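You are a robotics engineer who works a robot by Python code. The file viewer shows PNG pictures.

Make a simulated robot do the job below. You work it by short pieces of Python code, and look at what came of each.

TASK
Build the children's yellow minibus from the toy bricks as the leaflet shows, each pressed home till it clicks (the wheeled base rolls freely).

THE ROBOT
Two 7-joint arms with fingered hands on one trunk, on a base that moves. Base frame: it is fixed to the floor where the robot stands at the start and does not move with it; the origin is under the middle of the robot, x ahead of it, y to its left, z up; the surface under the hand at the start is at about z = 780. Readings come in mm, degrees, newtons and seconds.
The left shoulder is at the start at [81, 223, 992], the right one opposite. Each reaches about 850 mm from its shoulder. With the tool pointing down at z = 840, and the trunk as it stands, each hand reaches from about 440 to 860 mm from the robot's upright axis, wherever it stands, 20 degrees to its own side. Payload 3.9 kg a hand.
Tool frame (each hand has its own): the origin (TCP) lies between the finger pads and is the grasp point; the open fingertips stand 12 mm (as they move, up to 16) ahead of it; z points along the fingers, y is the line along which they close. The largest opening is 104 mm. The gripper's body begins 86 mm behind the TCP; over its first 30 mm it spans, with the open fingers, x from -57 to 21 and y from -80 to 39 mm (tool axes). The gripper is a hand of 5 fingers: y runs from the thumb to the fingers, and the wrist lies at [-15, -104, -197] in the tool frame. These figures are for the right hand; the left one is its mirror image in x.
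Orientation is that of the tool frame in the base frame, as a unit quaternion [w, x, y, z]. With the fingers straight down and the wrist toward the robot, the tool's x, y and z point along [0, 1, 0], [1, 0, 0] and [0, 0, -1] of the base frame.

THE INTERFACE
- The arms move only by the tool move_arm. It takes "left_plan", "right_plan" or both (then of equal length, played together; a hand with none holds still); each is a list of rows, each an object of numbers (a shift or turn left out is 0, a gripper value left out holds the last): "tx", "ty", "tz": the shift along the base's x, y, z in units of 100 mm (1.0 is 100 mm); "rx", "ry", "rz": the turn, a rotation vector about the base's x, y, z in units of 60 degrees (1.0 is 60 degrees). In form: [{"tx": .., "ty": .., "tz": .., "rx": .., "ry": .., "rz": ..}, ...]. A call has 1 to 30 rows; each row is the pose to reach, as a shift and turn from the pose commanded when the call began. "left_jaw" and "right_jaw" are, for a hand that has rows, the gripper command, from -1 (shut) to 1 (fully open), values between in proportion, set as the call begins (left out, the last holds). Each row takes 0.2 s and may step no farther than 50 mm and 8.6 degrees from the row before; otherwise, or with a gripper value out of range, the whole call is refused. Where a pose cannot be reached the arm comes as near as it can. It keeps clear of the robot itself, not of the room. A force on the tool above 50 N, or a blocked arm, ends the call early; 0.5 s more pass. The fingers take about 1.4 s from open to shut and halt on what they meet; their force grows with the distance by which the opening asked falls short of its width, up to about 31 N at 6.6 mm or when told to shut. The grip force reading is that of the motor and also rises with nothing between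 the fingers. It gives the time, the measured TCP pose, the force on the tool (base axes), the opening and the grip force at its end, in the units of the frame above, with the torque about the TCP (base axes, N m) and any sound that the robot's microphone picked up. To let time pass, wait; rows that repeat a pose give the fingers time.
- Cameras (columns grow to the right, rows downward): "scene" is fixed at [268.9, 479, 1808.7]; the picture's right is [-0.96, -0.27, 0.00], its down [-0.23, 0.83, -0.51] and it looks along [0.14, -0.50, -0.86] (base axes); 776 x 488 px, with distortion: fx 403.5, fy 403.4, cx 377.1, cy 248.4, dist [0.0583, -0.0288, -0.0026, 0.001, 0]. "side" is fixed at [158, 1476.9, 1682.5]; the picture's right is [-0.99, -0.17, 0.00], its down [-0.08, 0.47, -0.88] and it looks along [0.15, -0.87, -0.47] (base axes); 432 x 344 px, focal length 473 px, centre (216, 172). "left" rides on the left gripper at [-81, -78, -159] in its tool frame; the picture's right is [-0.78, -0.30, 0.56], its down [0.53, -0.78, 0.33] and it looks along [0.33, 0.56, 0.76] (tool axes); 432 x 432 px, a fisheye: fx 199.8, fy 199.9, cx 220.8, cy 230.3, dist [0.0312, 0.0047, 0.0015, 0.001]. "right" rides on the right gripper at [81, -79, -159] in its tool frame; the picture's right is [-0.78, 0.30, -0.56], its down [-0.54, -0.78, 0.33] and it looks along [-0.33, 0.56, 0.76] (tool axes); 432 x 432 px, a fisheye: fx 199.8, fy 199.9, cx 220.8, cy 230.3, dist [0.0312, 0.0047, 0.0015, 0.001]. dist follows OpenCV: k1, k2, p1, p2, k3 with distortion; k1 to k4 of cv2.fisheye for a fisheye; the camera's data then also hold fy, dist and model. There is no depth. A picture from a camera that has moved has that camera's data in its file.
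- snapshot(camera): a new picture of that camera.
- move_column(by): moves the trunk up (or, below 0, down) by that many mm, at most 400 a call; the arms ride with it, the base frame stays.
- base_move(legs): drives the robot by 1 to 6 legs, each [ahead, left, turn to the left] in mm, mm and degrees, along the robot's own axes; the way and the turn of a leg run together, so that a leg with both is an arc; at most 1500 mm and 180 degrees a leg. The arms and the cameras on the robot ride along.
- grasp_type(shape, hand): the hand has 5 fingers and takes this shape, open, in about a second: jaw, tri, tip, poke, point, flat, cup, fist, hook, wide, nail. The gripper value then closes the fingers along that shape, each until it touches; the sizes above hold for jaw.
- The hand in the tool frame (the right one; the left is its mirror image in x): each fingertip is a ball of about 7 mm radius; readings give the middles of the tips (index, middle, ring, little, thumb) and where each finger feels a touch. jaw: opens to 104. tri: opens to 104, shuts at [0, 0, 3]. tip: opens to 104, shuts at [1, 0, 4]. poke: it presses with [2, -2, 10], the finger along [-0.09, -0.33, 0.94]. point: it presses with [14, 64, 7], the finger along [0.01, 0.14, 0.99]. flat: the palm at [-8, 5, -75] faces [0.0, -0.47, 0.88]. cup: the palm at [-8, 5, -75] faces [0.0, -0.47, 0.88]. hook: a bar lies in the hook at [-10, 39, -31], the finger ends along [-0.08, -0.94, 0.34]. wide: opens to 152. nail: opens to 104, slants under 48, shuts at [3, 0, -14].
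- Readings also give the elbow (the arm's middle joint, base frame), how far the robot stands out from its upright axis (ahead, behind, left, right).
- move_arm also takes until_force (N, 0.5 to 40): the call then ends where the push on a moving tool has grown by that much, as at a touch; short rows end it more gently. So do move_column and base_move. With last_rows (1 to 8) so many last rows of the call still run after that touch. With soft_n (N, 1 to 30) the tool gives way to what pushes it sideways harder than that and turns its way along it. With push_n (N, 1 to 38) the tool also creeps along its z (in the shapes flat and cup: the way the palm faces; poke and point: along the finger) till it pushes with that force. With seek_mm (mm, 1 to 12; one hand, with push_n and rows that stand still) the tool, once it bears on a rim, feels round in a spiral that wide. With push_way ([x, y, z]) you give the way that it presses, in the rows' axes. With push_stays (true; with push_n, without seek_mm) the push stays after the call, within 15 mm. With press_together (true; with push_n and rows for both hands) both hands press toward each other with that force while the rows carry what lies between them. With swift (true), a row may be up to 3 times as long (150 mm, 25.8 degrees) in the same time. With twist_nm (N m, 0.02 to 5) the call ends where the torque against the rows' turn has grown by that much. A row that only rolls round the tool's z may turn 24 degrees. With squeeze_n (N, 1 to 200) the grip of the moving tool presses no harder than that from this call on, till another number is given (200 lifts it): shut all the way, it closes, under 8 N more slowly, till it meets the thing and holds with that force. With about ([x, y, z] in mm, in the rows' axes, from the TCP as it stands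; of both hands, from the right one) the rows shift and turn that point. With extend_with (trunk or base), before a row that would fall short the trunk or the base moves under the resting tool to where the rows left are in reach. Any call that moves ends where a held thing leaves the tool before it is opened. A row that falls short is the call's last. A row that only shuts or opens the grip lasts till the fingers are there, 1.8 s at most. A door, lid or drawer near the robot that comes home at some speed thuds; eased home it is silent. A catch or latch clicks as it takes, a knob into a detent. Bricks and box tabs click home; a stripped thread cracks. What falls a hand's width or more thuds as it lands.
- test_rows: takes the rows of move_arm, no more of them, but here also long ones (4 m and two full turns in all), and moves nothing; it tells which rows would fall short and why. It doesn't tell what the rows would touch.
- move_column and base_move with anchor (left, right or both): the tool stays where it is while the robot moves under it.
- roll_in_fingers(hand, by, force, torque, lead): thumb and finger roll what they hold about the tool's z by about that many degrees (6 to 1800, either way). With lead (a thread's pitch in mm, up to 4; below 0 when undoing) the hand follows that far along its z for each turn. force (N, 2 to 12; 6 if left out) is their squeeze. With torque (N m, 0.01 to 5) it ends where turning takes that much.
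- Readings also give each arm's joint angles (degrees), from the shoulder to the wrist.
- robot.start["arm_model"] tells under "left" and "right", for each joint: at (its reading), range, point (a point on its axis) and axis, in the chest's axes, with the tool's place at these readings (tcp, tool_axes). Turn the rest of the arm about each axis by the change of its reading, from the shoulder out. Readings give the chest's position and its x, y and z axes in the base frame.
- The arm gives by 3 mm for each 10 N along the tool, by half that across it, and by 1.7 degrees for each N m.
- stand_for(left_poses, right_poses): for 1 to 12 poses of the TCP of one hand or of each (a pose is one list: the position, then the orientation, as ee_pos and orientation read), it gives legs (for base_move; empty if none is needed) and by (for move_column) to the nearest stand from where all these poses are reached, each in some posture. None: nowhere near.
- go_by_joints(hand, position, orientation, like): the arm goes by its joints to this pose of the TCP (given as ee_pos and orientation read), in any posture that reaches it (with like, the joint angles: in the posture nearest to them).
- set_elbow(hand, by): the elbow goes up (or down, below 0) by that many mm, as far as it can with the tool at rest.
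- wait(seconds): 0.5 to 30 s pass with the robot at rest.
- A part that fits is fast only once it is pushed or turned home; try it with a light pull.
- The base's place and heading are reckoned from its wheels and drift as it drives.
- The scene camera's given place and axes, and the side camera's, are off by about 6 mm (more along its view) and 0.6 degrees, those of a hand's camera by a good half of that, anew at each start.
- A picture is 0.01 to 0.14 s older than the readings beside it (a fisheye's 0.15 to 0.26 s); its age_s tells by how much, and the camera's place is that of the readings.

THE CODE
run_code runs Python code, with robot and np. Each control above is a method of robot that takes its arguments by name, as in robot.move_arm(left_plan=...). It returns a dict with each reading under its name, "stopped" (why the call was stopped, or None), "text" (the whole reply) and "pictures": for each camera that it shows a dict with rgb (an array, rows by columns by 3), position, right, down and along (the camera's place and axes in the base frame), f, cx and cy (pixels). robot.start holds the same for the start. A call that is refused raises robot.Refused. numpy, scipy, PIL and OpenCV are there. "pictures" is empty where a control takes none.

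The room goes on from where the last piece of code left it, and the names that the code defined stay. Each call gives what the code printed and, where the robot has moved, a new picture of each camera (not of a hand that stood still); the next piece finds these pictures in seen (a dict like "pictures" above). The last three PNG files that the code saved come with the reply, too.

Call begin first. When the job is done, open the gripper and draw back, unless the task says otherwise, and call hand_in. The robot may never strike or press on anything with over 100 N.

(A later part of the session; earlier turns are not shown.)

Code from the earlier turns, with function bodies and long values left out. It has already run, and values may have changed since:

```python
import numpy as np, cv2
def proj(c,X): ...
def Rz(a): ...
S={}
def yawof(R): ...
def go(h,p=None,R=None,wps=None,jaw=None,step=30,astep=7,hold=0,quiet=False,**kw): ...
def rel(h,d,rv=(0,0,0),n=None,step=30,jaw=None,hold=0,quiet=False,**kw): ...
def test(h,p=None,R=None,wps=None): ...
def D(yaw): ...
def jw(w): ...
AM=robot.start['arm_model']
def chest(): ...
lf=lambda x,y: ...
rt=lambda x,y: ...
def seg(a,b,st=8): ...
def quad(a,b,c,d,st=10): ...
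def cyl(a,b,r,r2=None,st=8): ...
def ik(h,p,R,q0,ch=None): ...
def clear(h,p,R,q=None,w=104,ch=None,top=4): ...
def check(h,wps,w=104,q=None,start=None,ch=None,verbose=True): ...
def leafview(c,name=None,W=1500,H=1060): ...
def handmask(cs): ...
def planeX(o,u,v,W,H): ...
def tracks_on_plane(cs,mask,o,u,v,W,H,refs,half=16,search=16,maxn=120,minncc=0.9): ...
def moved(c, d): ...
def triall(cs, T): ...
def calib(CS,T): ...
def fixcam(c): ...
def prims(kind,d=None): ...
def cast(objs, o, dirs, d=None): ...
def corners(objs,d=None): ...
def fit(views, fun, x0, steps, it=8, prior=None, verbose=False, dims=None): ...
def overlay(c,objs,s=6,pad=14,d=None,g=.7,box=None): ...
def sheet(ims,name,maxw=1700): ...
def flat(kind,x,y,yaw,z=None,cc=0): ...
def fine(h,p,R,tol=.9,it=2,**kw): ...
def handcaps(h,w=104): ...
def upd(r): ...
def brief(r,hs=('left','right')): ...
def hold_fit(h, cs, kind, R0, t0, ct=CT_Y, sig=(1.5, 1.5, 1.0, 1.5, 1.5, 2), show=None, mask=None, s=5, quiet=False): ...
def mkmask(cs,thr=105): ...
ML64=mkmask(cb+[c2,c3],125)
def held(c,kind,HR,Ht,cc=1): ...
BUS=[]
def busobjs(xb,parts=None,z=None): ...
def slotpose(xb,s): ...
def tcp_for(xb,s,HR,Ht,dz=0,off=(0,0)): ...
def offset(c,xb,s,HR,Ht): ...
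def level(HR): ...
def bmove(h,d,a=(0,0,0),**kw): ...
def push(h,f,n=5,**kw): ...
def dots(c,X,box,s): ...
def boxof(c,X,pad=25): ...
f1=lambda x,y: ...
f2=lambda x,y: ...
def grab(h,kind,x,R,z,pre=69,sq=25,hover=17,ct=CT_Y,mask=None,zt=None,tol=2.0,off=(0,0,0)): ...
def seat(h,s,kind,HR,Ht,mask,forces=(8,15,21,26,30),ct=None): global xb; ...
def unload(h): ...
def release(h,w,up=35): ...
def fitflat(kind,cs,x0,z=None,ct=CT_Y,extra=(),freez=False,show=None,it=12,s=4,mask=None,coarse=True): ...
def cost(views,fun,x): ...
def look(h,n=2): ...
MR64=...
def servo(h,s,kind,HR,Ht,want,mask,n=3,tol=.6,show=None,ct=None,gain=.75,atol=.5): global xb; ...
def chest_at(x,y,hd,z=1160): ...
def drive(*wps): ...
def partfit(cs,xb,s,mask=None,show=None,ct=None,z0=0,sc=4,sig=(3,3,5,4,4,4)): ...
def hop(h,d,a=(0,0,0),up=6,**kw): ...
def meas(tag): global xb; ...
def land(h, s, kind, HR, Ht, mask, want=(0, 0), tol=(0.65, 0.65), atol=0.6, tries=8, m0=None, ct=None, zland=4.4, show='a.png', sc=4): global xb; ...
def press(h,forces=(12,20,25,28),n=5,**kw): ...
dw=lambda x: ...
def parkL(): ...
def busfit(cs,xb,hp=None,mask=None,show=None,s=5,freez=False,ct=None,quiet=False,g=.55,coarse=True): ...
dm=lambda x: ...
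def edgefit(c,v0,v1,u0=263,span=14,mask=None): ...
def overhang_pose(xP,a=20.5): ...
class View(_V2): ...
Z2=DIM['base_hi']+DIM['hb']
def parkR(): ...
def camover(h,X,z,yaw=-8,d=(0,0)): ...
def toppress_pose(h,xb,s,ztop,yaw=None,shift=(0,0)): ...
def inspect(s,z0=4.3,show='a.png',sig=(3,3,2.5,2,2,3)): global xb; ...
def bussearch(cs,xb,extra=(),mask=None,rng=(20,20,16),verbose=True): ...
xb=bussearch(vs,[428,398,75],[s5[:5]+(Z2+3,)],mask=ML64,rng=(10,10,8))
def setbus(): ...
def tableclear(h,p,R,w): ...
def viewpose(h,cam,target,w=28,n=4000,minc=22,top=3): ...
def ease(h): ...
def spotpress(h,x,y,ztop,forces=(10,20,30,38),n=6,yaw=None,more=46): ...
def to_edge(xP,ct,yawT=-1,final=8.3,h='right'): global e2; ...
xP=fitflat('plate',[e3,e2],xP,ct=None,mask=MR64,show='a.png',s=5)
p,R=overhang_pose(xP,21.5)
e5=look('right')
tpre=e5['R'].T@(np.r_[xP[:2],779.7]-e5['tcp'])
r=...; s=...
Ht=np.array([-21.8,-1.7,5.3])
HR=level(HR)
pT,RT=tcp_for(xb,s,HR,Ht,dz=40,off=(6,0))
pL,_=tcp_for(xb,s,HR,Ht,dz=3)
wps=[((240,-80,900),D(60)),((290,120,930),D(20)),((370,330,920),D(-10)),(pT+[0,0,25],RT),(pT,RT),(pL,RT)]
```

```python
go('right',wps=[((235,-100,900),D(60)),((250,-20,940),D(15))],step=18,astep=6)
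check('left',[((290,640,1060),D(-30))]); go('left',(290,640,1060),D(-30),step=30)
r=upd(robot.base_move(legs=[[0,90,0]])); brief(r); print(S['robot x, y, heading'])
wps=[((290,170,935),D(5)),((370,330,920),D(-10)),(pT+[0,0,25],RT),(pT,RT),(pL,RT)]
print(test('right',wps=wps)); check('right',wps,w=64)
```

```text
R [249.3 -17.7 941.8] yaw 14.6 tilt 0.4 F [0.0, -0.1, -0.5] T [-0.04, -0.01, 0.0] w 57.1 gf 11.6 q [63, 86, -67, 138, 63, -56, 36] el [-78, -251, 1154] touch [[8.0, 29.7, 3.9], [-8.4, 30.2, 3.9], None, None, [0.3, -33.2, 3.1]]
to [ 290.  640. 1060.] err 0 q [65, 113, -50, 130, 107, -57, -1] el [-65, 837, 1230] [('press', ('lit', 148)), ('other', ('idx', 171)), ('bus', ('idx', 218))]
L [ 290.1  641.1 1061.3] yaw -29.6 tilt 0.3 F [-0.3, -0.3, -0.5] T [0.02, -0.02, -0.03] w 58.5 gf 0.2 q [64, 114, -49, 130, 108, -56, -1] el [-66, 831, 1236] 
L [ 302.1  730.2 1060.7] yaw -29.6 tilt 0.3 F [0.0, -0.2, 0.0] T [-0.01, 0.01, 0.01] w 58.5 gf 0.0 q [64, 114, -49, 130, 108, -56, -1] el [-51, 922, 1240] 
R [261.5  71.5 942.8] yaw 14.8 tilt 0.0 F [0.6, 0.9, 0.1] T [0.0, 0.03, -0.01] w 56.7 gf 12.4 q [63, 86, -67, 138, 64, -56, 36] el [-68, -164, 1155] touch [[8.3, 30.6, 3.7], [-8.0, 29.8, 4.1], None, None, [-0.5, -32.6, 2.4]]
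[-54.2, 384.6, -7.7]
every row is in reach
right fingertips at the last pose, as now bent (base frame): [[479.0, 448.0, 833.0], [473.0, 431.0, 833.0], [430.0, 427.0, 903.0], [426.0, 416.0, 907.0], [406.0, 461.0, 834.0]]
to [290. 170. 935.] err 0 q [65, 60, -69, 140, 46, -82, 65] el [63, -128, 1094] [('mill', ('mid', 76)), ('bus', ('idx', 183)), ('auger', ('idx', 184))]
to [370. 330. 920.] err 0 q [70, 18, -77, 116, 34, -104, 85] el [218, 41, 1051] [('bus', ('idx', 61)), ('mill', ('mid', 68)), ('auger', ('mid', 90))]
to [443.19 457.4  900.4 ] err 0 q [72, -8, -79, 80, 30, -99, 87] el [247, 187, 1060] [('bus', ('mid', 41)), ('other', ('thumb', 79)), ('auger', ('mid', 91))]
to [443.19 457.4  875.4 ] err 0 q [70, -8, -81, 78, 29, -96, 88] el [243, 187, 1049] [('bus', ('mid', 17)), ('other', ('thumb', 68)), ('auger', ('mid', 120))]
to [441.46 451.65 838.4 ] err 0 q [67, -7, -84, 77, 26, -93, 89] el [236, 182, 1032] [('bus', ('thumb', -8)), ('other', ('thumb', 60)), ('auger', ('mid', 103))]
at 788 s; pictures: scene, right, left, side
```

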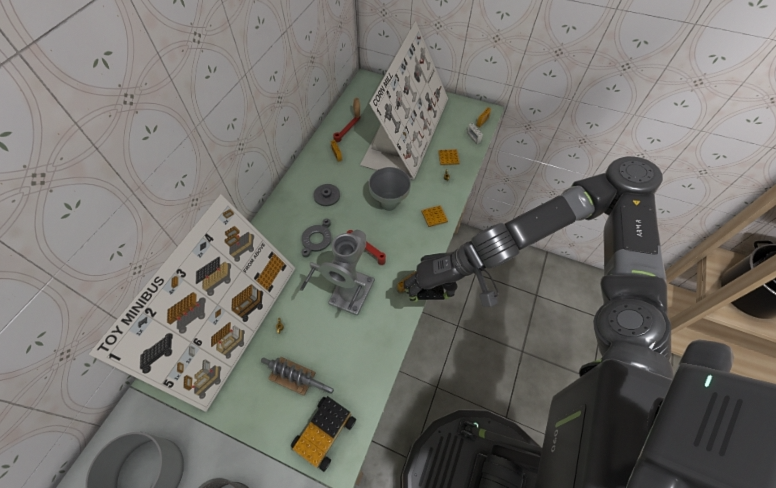

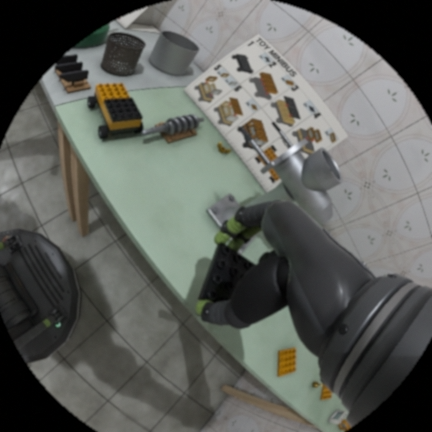

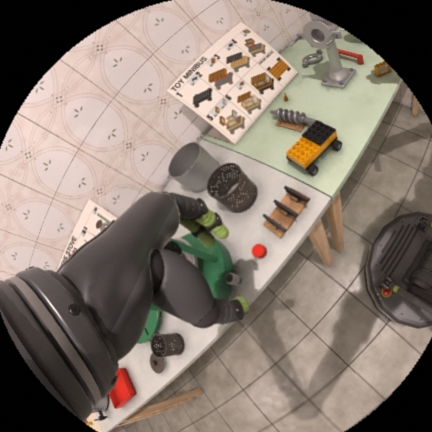

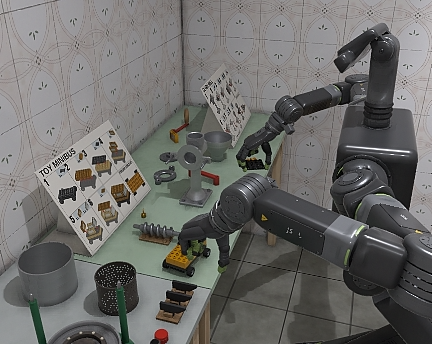

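```python
go('right',wps=[((290,170,935),D(5)),((385,330,920),D(-15))],step=22,astep=6)
f1_=look('right')
xb=bussearch([f1_],xb,mask=MR64,rng=(12,12,6))
xb=busfit([f1_],xb,hp=('plate',HR,Ht),mask=MR64,show='a.png')
pT,RT=tcp_for(xb,s,HR,Ht,dz=30,off=(6,0))
go('right',wps=[(pT+[0,0,25],RT),(pT,RT)],step=15,astep=5)
f2_=look('right')
xb=busfit([f1_,f2_],xb,hp=('plate',HR,Ht),mask=MR64,show='b.png')
offset(f2_,xb,s,HR,Ht)
```

```text
R [383.9 328.3 918.1] yaw -15.0 tilt 0.2 F [-0.3, 0.6, -0.7] T [-0.02, -0.03, 0.02] w 57.0 gf 11.6 q [69, 16, -76, 113, 33, -106, 88] el [223, 51, 1045] touch [[9.0, 30.0, 4.0], [-8.0, 31.8, 3.8], None, None, [-0.8, -33.4, 3.5]]
search [425.28 400.08  72.54]
bus [425.   399.85  72.81] sd [0.04 0.04 0.05] rms 2.13
R [448.8 456.4 864.2] yaw -17.5 tilt 0.2 F [0.0, 1.1, 0.3] T [-0.06, -0.02, 0.0] w 57.1 gf 11.7 q [75, -8, -89, 77, 36, -92, 94] el [254, 182, 1071] touch [[8.3, 30.4, 4.2], [-7.5, 30.2, 4.0], None, None, [0.8, -33.2, 3.2]]
bus [424.95 399.66  72.79] sd [0.04 0.04 0.05] rms 1.89
offset along,across,up [ 7.33 -4.18 28.97] turn [0.08 0.13 0.07]
at 795 s; pictures: scene, right, side, a.png, b.png
```

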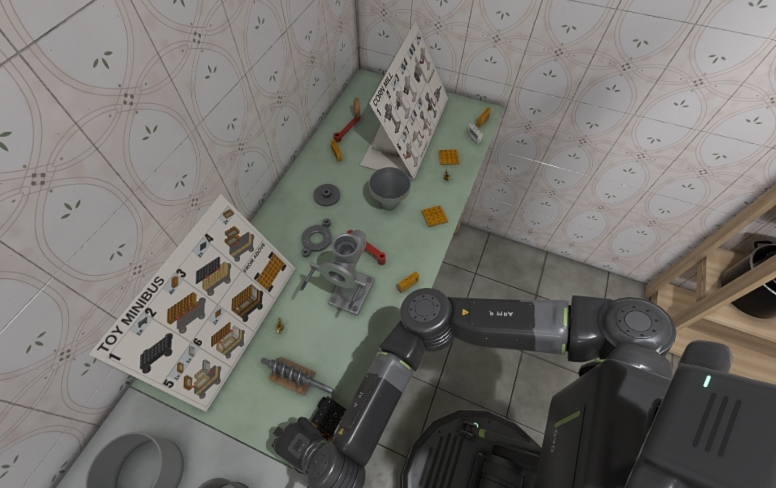

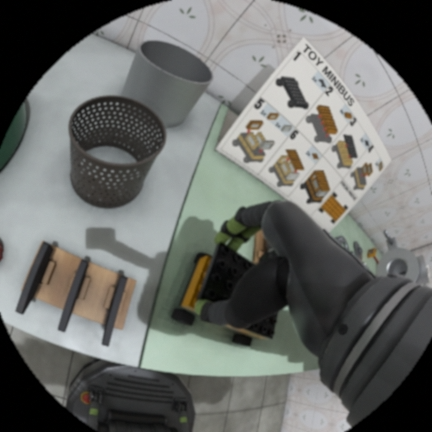

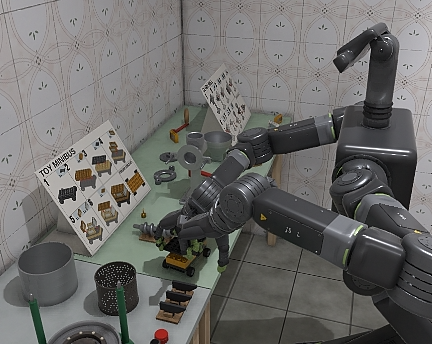

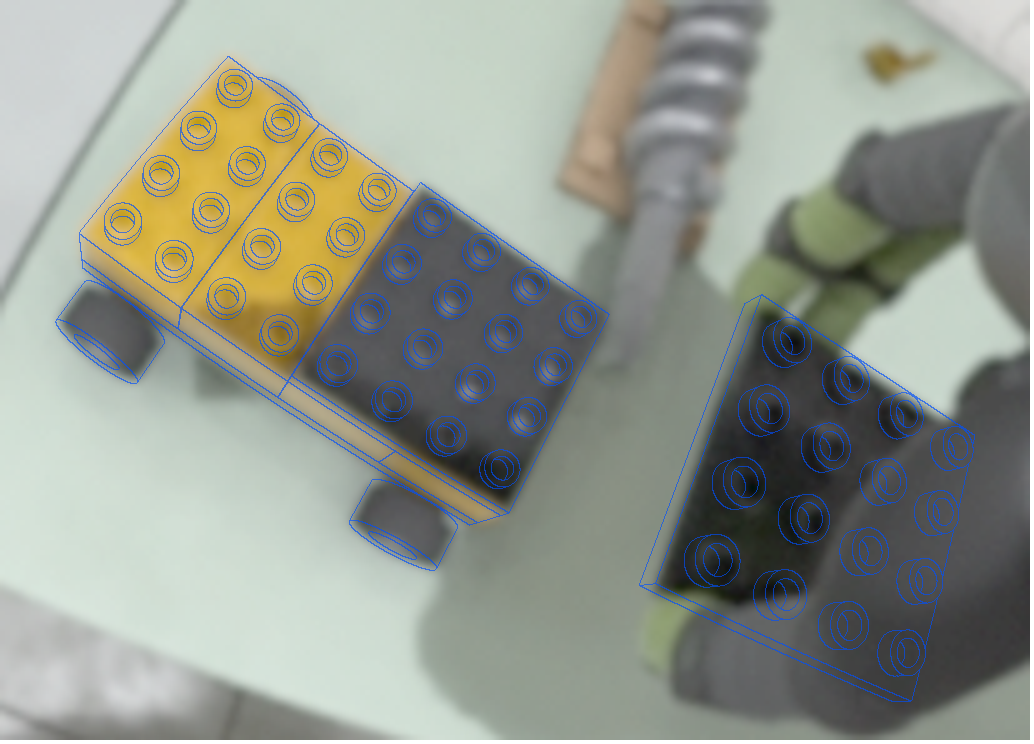

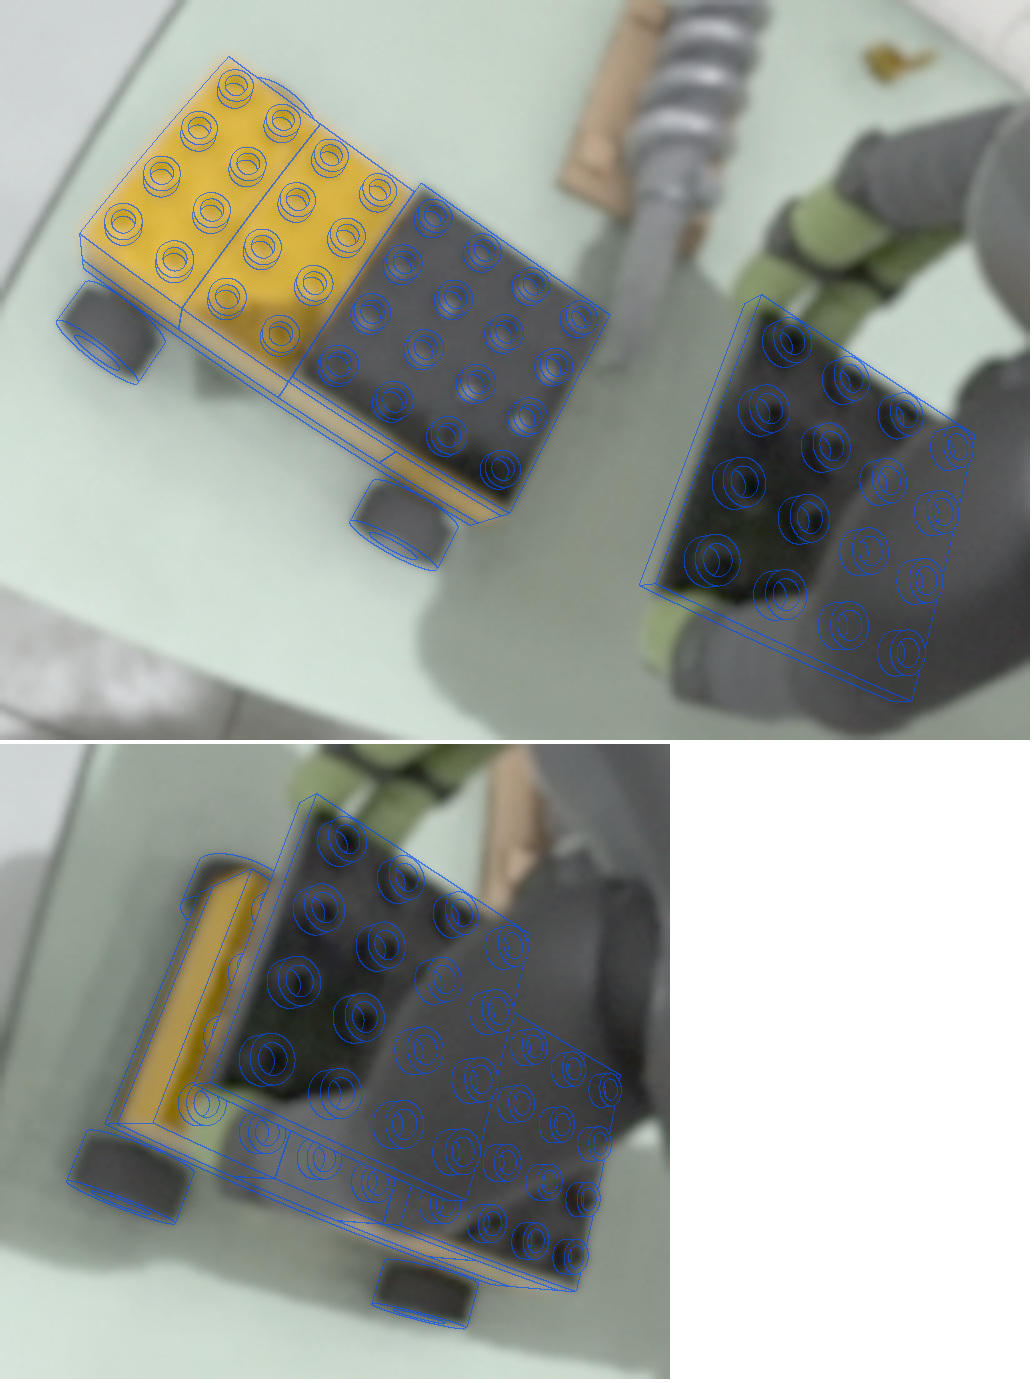

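```python
Ht=np.array([-22.0,-1.7,5.3])
pT,RT=tcp_for(xb,s,HR,Ht,dz=14,off=(3,0))
go('right',pT,RT,step=4,until_force=3,quiet=True); fine('right',pT,RT,step=3,it=1,until_force=3)
f3_=look('right'); xb=busfit([f1_,f3_],xb,hp=('plate',HR,Ht),mask=MR64,coarse=False); d,a=offset(f3_,xb,s,HR,Ht)
HR2,Ht2=hold_fit('right',[f1_,f2_,f3_],'plate',HR,Ht,ct=None,mask=MR64,sig=(1.5,1.5,.4,.5,.5,1.5))
ok=land('right',s,'plate',HR,Ht,MR64,want=(0.35,0),tol=(.55,.55),show='a.png',sc=6)
print(ok)
```

```text
bus [424.95 399.74  72.8 ] sd [0.04 0.04 0.05] rms 1.81
offset along,across,up [ 4.75  1.5  13.53] turn [0.1  0.19 0.  ]
in hand t [-20.99  -2.95   5.04] up [ -0.41  -0.55 -57.3 ] x axis angle -0.81 sd [0.21 0.24 0.34 0.39 0.4  0.26] rms 1.32
now bus [424.09 399.43  72.87] rms 1.43 offset along,across,up [ 5.27  0.66 13.53] turn [ 0.1   0.19 -0.07]
try bus [422.91 398.05  72.9 ] rms 1.50 offset along,across,up [-0.02  0.66  6.11] turn [0.12 0.19 0.02]
try bus [424.18 398.87  72.72] rms 1.46 offset along,across,up [ 0.1  -0.16  6.88] turn [0.1  0.19 0.02]
landed F4.3 bus [424.76 399.19  72.94] rms 1.48 offset along,across,up [ 0.24 -0.34  4.7 ] turn [-0.09  0.1  -0.1 ]
True
at 804 s; pictures: scene, right, side, a.png
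```

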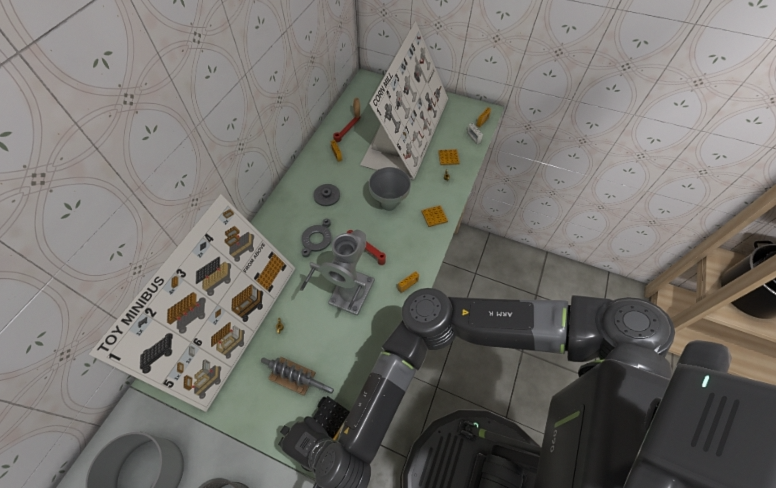

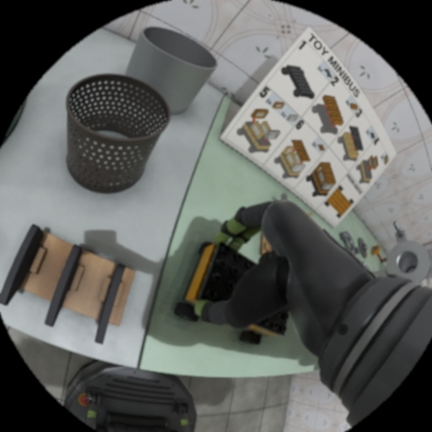

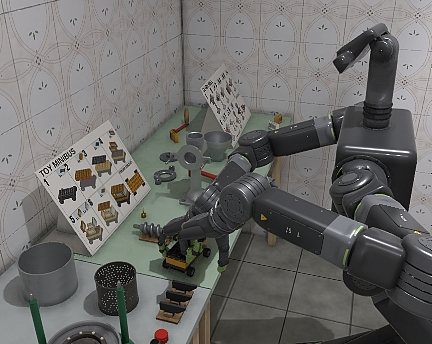

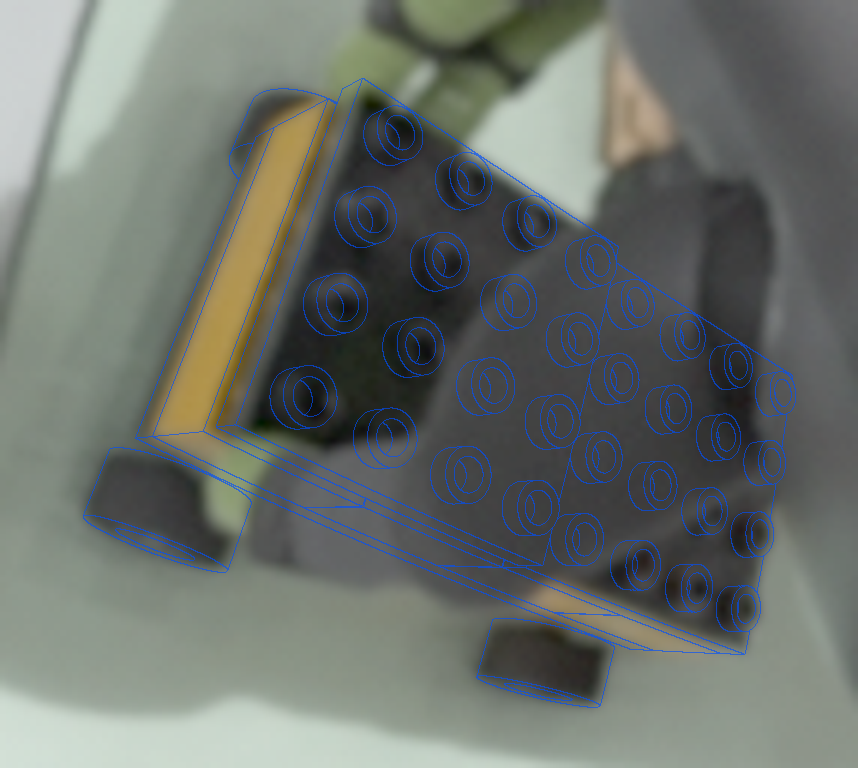

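```python
release('right',78,up=45)
go('right',wps=[((400,370,930),D(-10)),((320,250,970),D(10)),((270,130,1050),D(10))],step=30,quiet=True)
wps=[((380,640,1000),D(-15)),camover('left',slotpose(xb,s)[1],900)]
check('left',wps,w=60); print(test('left',wps=wps))
go('left',wps=wps,step=25,quiet=True)
x,vs=inspect(s)
```

```text
load 3.2 z 840.2; 
R [441.7 449.2 884.1] yaw -17.4 tilt 0.0 F [-0.2, -0.8, 0.6] T [0.01, 0.0, -0.02] w 77.3 gf 0.1 q [77, -6, -88, 81, 37, -95, 94] el [260, 174, 1077] 
to [ 380.  640. 1000.] err 0 q [59, 82, -48, 132, 68, -72, 43] el [101, 918, 1144] [('press', ('lit', 102)), ('other', ('idx', 133)), ('bus', ('idx', 202))]
to [519.23 496.2  900.  ] err 0 q [62, 41, -62, 101, 40, -78, 52] el [254, 775, 1046] [('other', ('mid', 20)), ('bus', ('thumb', 61)), ('press', ('fore', 130))]
every row is in reach
left fingertips at the last pose, as now bent (base frame): [[556.0, 482.0, 895.0], [558.0, 500.0, 895.0], [517.0, 522.0, 955.0], [517.0, 533.0, 961.0], [483.0, 502.0, 896.0]]
bus [423.94 400.29  72.78] part offset [-1.4  -0.17  5.5 ] turn [4.8  1.32 0.91] sd [0.05 0.04 0.1  0.16 0.18 0.07] rms 2.43
at 819 s; pictures: scene, right, left, side, a.png
```

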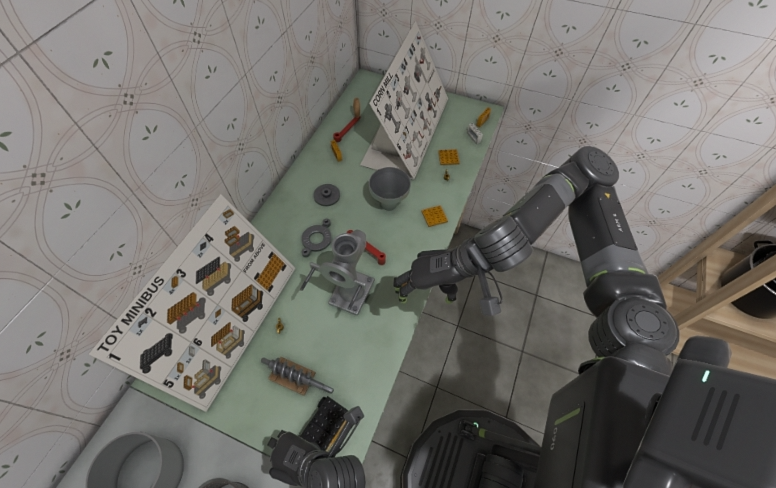

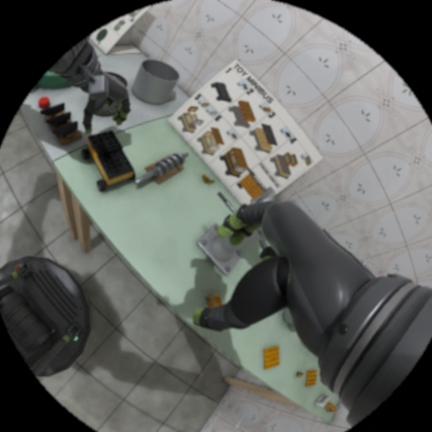

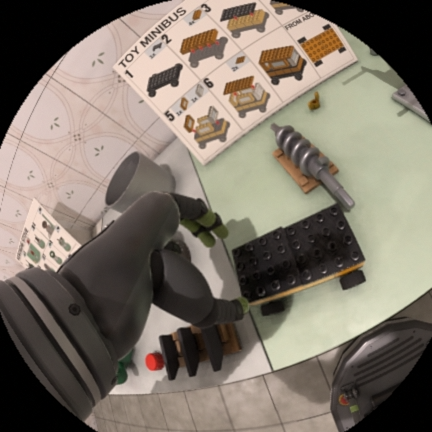

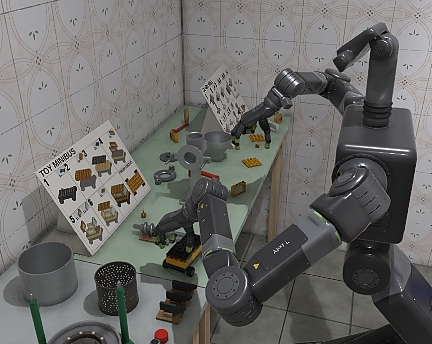

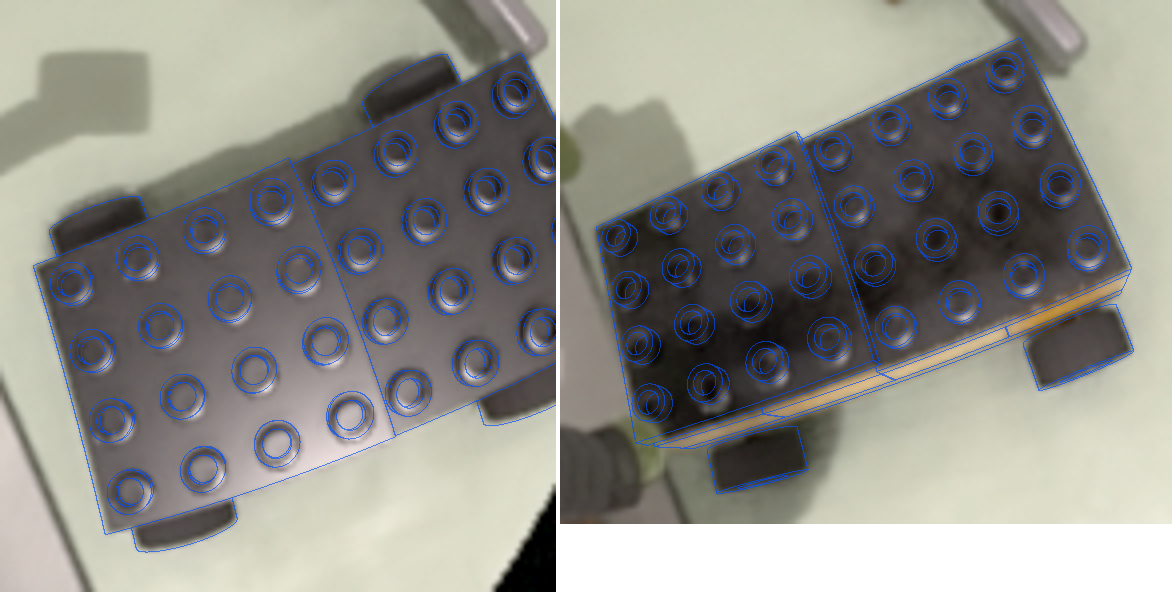

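```python
x=partfit(vs,xb,s,mask=ML64,z0=4.4,sig=(3,3,.1,.1,.1,3),show='b.png',sc=5)
va,vb=vs
def bcrop(c,sc=6,g=.6,pad=10):
    o=busobjs(xb); R,t=o[0][2],o[0][3]
    P=np.array([[a,b,z] for a in(-66,66) for b in(-48,48) for z in(0,(60 if len(BUS)<7 else 105))])@R.T+t
    uv=proj(c,P); x0,y0=(uv.min(0)-pad).astype(int).clip(0); x1,y1=(uv.max(0)+pad).astype(int)
    im=c['rgb'][y0:y1,x0:x1]; im=(255*(im/255.)**g).astype(np.uint8)
    return cv2.resize(im,None,fx=sc,fy=sc,interpolation=cv2.INTER_CUBIC)
from PIL import Image
Image.fromarray(bcrop(va,5)).save('a.png'); Image.fromarray(bcrop(vb,6)).save('c.png')
```

```text
bus [423.92 400.3   72.8 ] part offset [-1.31 -0.36  4.26] turn [0.33 0.04 0.88] sd [0.05 0.05 0.07 0.09 0.09 0.09] rms 2.44
at 819 s; pictures: b.png, a.png, c.png
```

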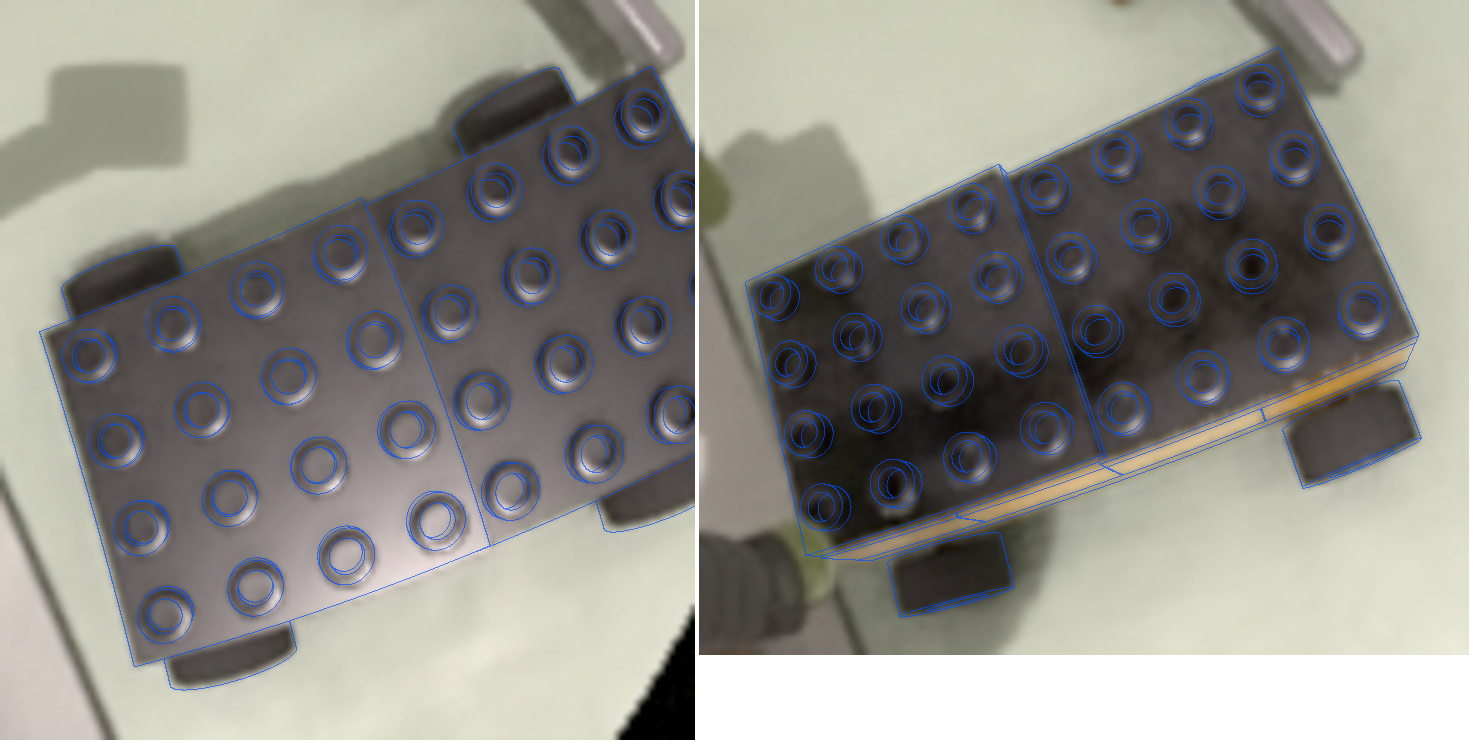

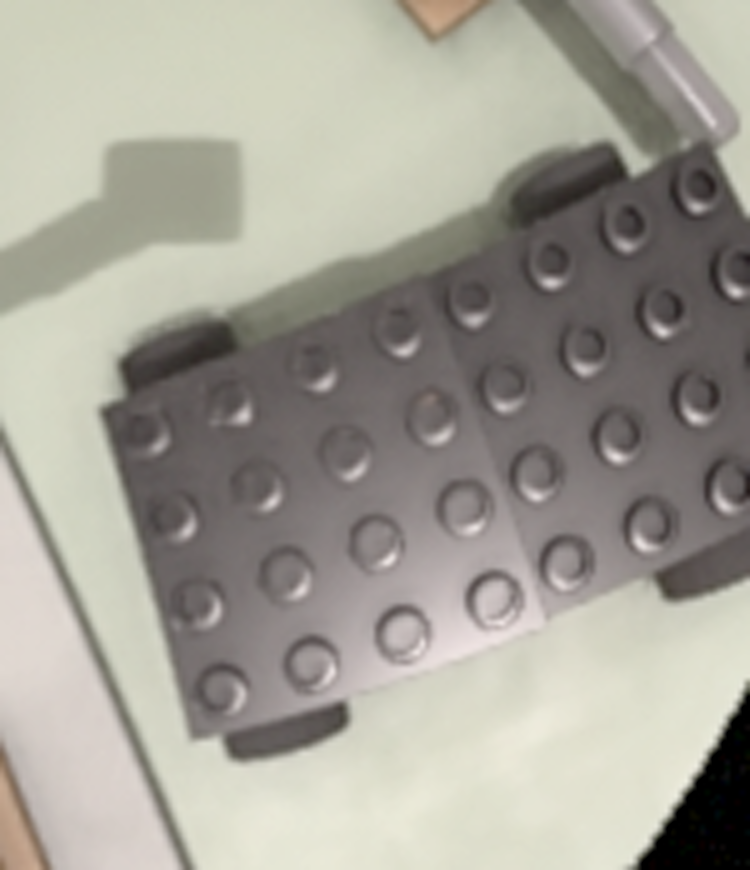

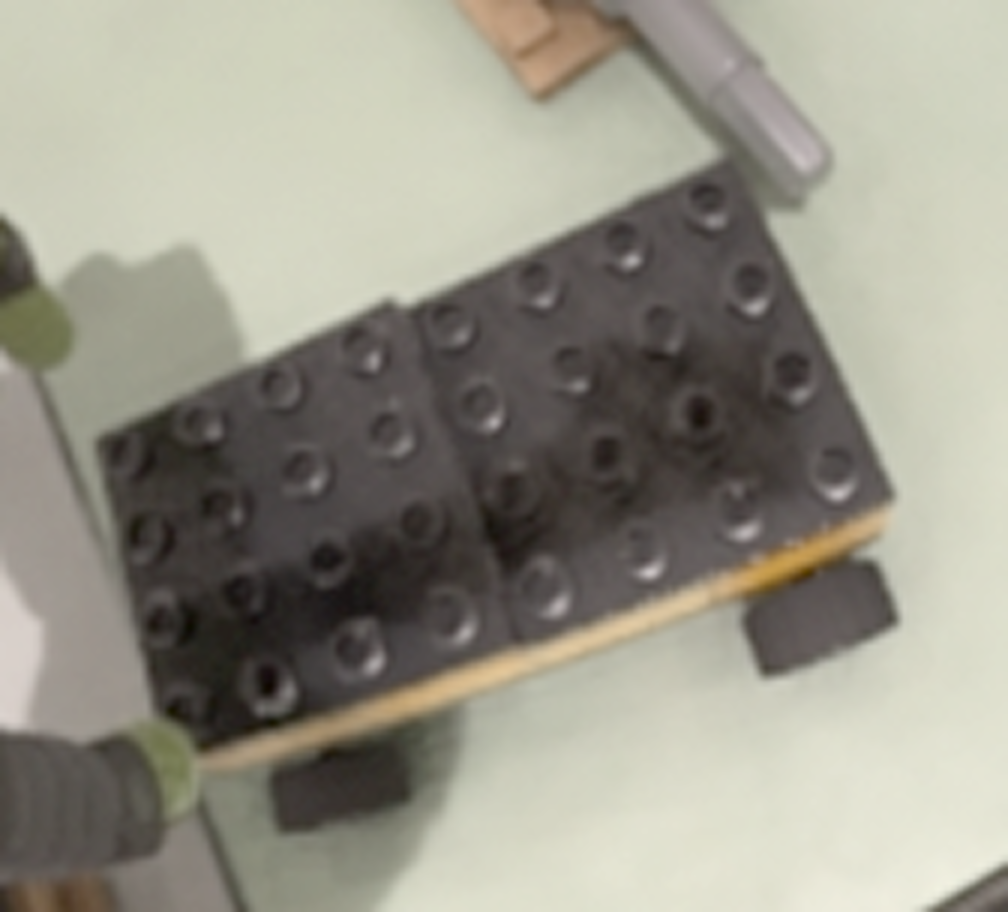

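```python
R=D(xb[2]-90+.5); tw=slotpose(xb,s)[1]
p=tw+Rz(xb[2])@np.array([-1.5,-0.3,5.2+5.6])+R@np.array([0,1.4,0])
print(p)
go('left',p+[0,0,25],R,jaw=jw(78),step=8,quiet=True); fine('left',p+[0,0,14],R,step=4,until_force=3)
g1=look('left'); x1=partfit([g1],xb,s,mask=ML64,z0=5,sig=(3,3,.5,.5,1,3))
r=go('left',p,R,step=2.5,until_force=2)
g2=look('left'); x2=partfit([g2],xb,s,mask=ML64,z0=5,sig=(3,3,.5,.5,1,3),show='a.png',sc=6)
tp=slotpose(x2[:3],s)[1]+Rz(x2[2])@x2[3:6]
print('in tool',g2['R'].T@(tp-g2['tcp']))
```

```text
[434.88 428.91 840.9 ]
bus [424.95 400.81  73.01] part offset [-0.16 -0.41  4.68] turn [ 0.05  2.58 -0.18] sd [0.15 0.18 0.29 0.34 0.3  0.18] rms 1.82
L [434.4 428.7 839.9] yaw -16.7 tilt 0.1 F [-0.4, 0.0, -0.5] T [-0.01, 0.03, 0.02] w 76.7 gf 0.1 q [50, 37, -63, 113, 28, -80, 56] el [234, 755, 988] 
bus [424.17 400.37  73.  ] part offset [-1.29 -0.1   5.23] turn [-0.43  1.5   0.5 ] sd [0.14 0.19 0.32 0.31 0.28 0.21] rms 1.98
in tool [ 0.61 -1.21  5.14]
at 825 s; pictures: scene, left, side, a.png
```

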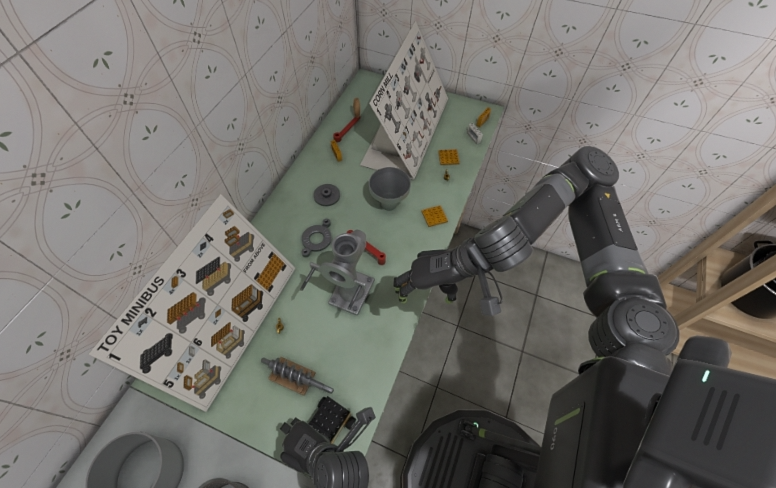

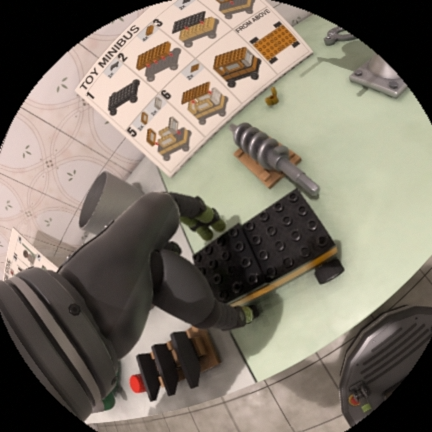

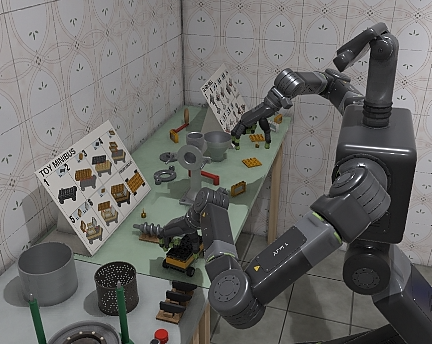

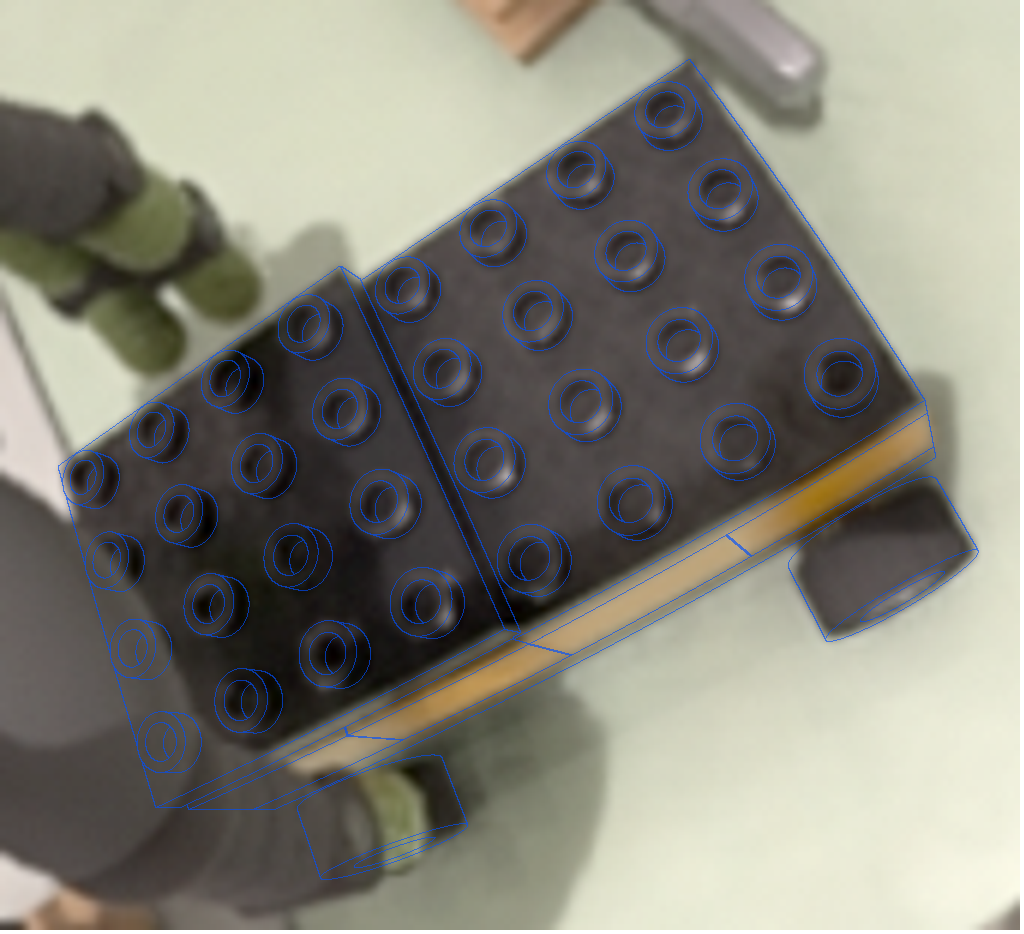

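```python
rel('left',(0,0,0),n=1,jaw=jw(68),quiet=True)
rel('left',(0,0,0),n=1,jaw=-1,squeeze_n=7); rel('left',(0,0,0),n=3,quiet=True)
rel('left',(0,0,0),n=3,jaw=-1,squeeze_n=14)
g3=look('left'); x3=partfit([g3],xb,s,mask=ML64,z0=5.3,sig=(3,3,.5,.5,1,3))
r=bmove('left',(1.5,0,4),n=4,until_force=4)
g4=look('left')
R0=np.diag([1,-1,-1.])
HR,Ht=hold_fit('left',[g4],'plate',R0,np.array([.5,-1.4,5.1]),ct=None,mask=ML64,sig=(1.5,1,.5,1,1.5,1.5))
xb=busfit([g4],xb,hp=('plate',HR,Ht),mask=ML64,show='a.png',s=6); offset(g4,xb,s,HR,Ht)
```

```text
L [434.5 428.7 840.2] yaw -16.7 tilt 0.1 F [-0.02, -0.23, 0.08] T [-0.03, 0.0, 0.01] w 60.8 gf 7.2 q [50, 37, -63, 113, 28, -80, 56] el [234, 755, 988] touch [[-8.7, 29.6, 3.9], [9.2, 29.8, 3.9], None, None, [0.6, -34.4, 2.4]]
L [434.4 428.7 840.3] yaw -16.7 tilt 0.1 F [0.36, 0.0, 0.39] T [-0.01, -0.06, -0.06] w 56.8 gf 13.8 q [50, 37, -63, 113, 28, -80, 56] el [234, 755, 988] touch [[-8.5, 30.3, 3.9], [8.8, 30.6, 3.9], None, None, [0.1, -34.0, 3.4]]
bus [424.15 400.52  73.04] part offset [-0.89  1.4   5.38] turn [-0.42  1.86 -0.81] sd [0.18 0.19 0.28 0.31 0.3  0.22] rms 1.79
L [434.7 430.3 844.3] yaw -16.7 tilt 0.1 F [-0.5, 0.5, -0.6] T [0.0, 0.01, 0.02] w 57.1 gf 14.0 q [50, 37, -62, 113, 29, -80, 56] el [233, 758, 995] touch [[-8.7, 30.1, 4.3], [9.1, 30.0, 3.6], None, None, [0.3, -33.3, 3.2]]
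in hand t [ 0.02 -2.81  5.24] up [  1.23   0.45 -57.29] x axis angle -0.03 sd [0.28 0.23 0.39 0.48 0.62 0.34] rms 1.61
bus [423.86 401.72  73.05] sd [0.03 0.03 0.04] rms 1.85
offset along,across,up [-0.77  1.69  8.73] turn [0.41 1.08 0.34]
at 831 s; pictures: scene, left, side, a.png
```

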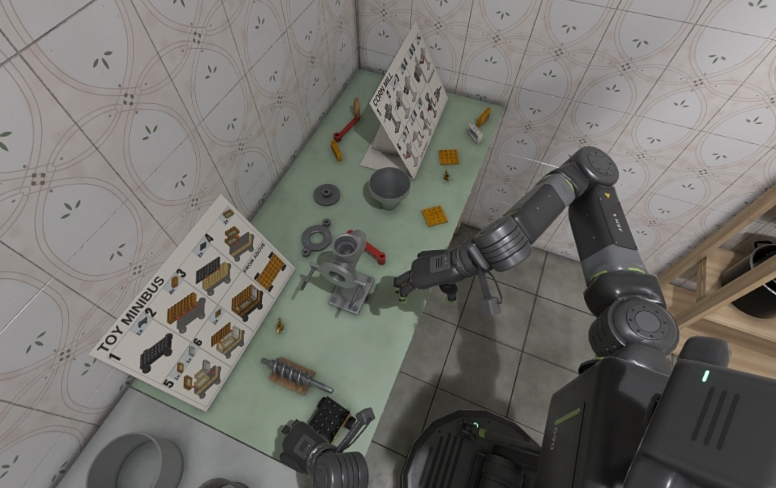

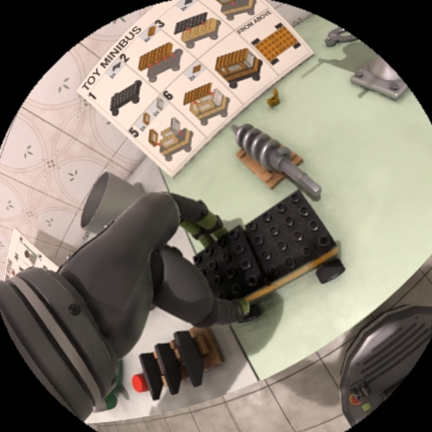

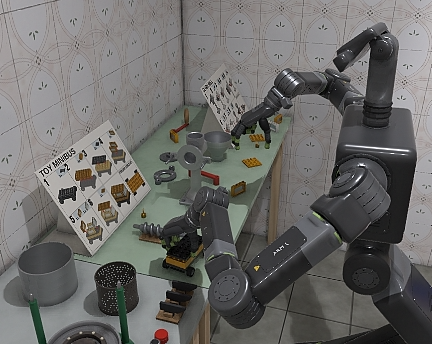

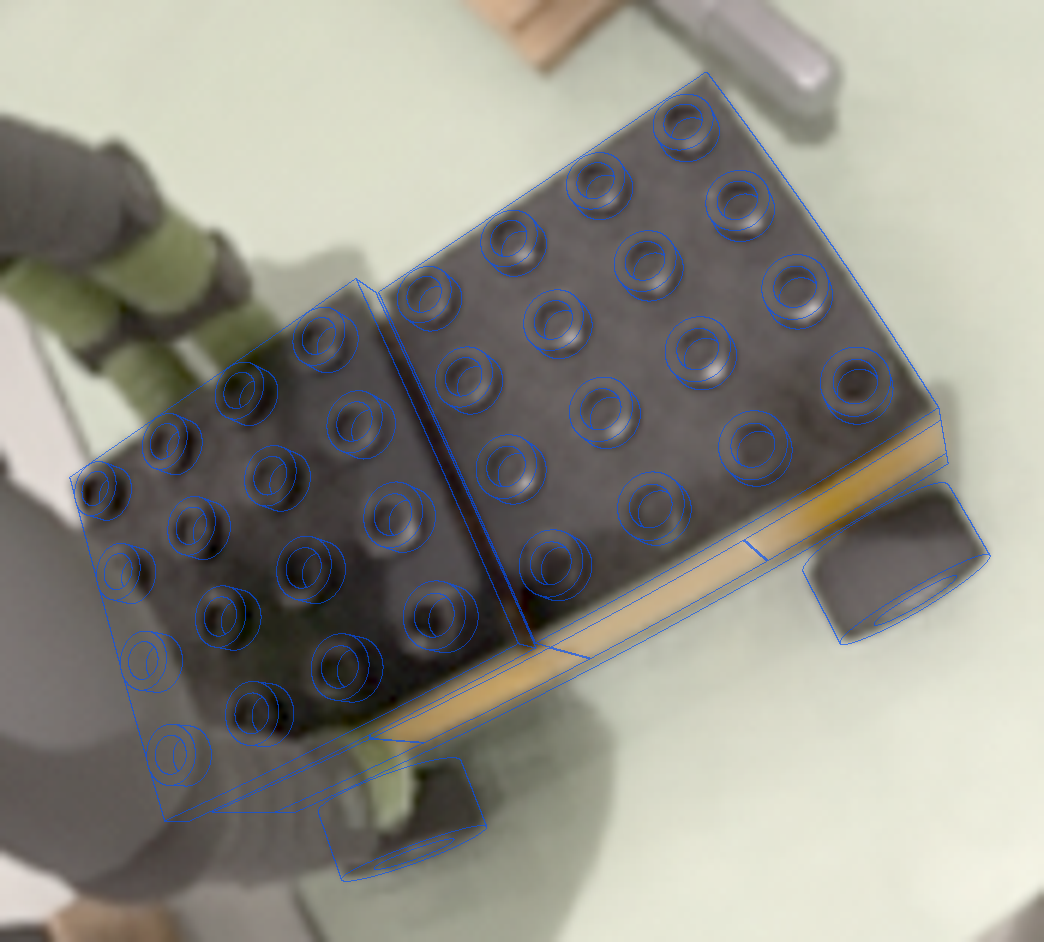

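```python
rel('left',(0,0,0),n=3,jaw=-1,squeeze_n=24)
g5=look('left')
HR,Ht=hold_fit('left',[g5],'plate',HR,Ht,ct=None,mask=ML64,sig=(1,1,.4,1,1,1))
bmove('left',(2,-1.2,1),n=3,quiet=True)
g6=look('left')
HR,Ht=hold_fit('left',[g5,g6],'plate',HR,Ht,ct=None,mask=ML64,sig=(1,1,.4,1,1,1))
ok=land('left',s,'plate',HR,Ht,ML64,want=(0.6,0),tol=(.5,.5),show='a.png',sc=6)
print(ok,S['left_ft_torque'])
```

```text
L [434.7 430.5 844.2] yaw -16.7 tilt 0.1 F [-0.47, 0.33, -0.14] T [0.0, -0.02, -0.03] w 53.7 gf 23.7 q [50, 37, -62, 113, 29, -80, 56] el [233, 758, 995] touch [[-7.8, 30.1, 3.8], [8.7, 30.0, 4.2], None, None, [-0.3, -33.9, 2.9]]
in hand t [-0.43 -2.66  5.28] up [  0.86   0.47 -57.29] x axis angle -0.01 sd [0.27 0.19 0.33 0.43 0.57 0.3 ] rms 1.66
in hand t [-0.21 -2.68  5.32] up [  0.92   0.23 -57.29] x axis angle 0.17 sd [0.21 0.17 0.3  0.39 0.46 0.25] rms 1.68
now bus [423.56 401.33  73.03] rms 1.80 offset along,across,up [ 0.18  0.95 10.52] turn [0.16 0.78 0.13]
try bus [423.83 401.35  73.08] rms 1.85 offset along,across,up [ 0.94 -0.5   6.17] turn [0.22 0.78 0.13]
landed F4.0 bus [423.91 401.54  72.98] rms 1.90 offset along,across,up [ 1.2  -0.78  2.75] turn [0.01 0.78 0.2 ]
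try bus [424.36 400.92  73.05] rms 1.87 offset along,across,up [1.2  0.25 5.58] turn [0.3  0.37 0.18]
try bus [424.64 401.37  73.04] rms 1.87 offset along,across,up [ 1.41 -0.26  7.46] turn [0.3  0.34 0.09]
try bus [423.8  401.34  73.05] rms 1.83 offset along,across,up [ 1.08 -0.29  6.59] turn [0.42 0.4  0.08]
landed F3.6 bus [425.25 400.32  72.93] rms 1.91 offset along,across,up [ 0.89 -0.35  2.31] turn [0.28 0.36 0.19]
True [0.03, -0.02, -0.02]
at 845 s; pictures: scene, left, side, a.png
```

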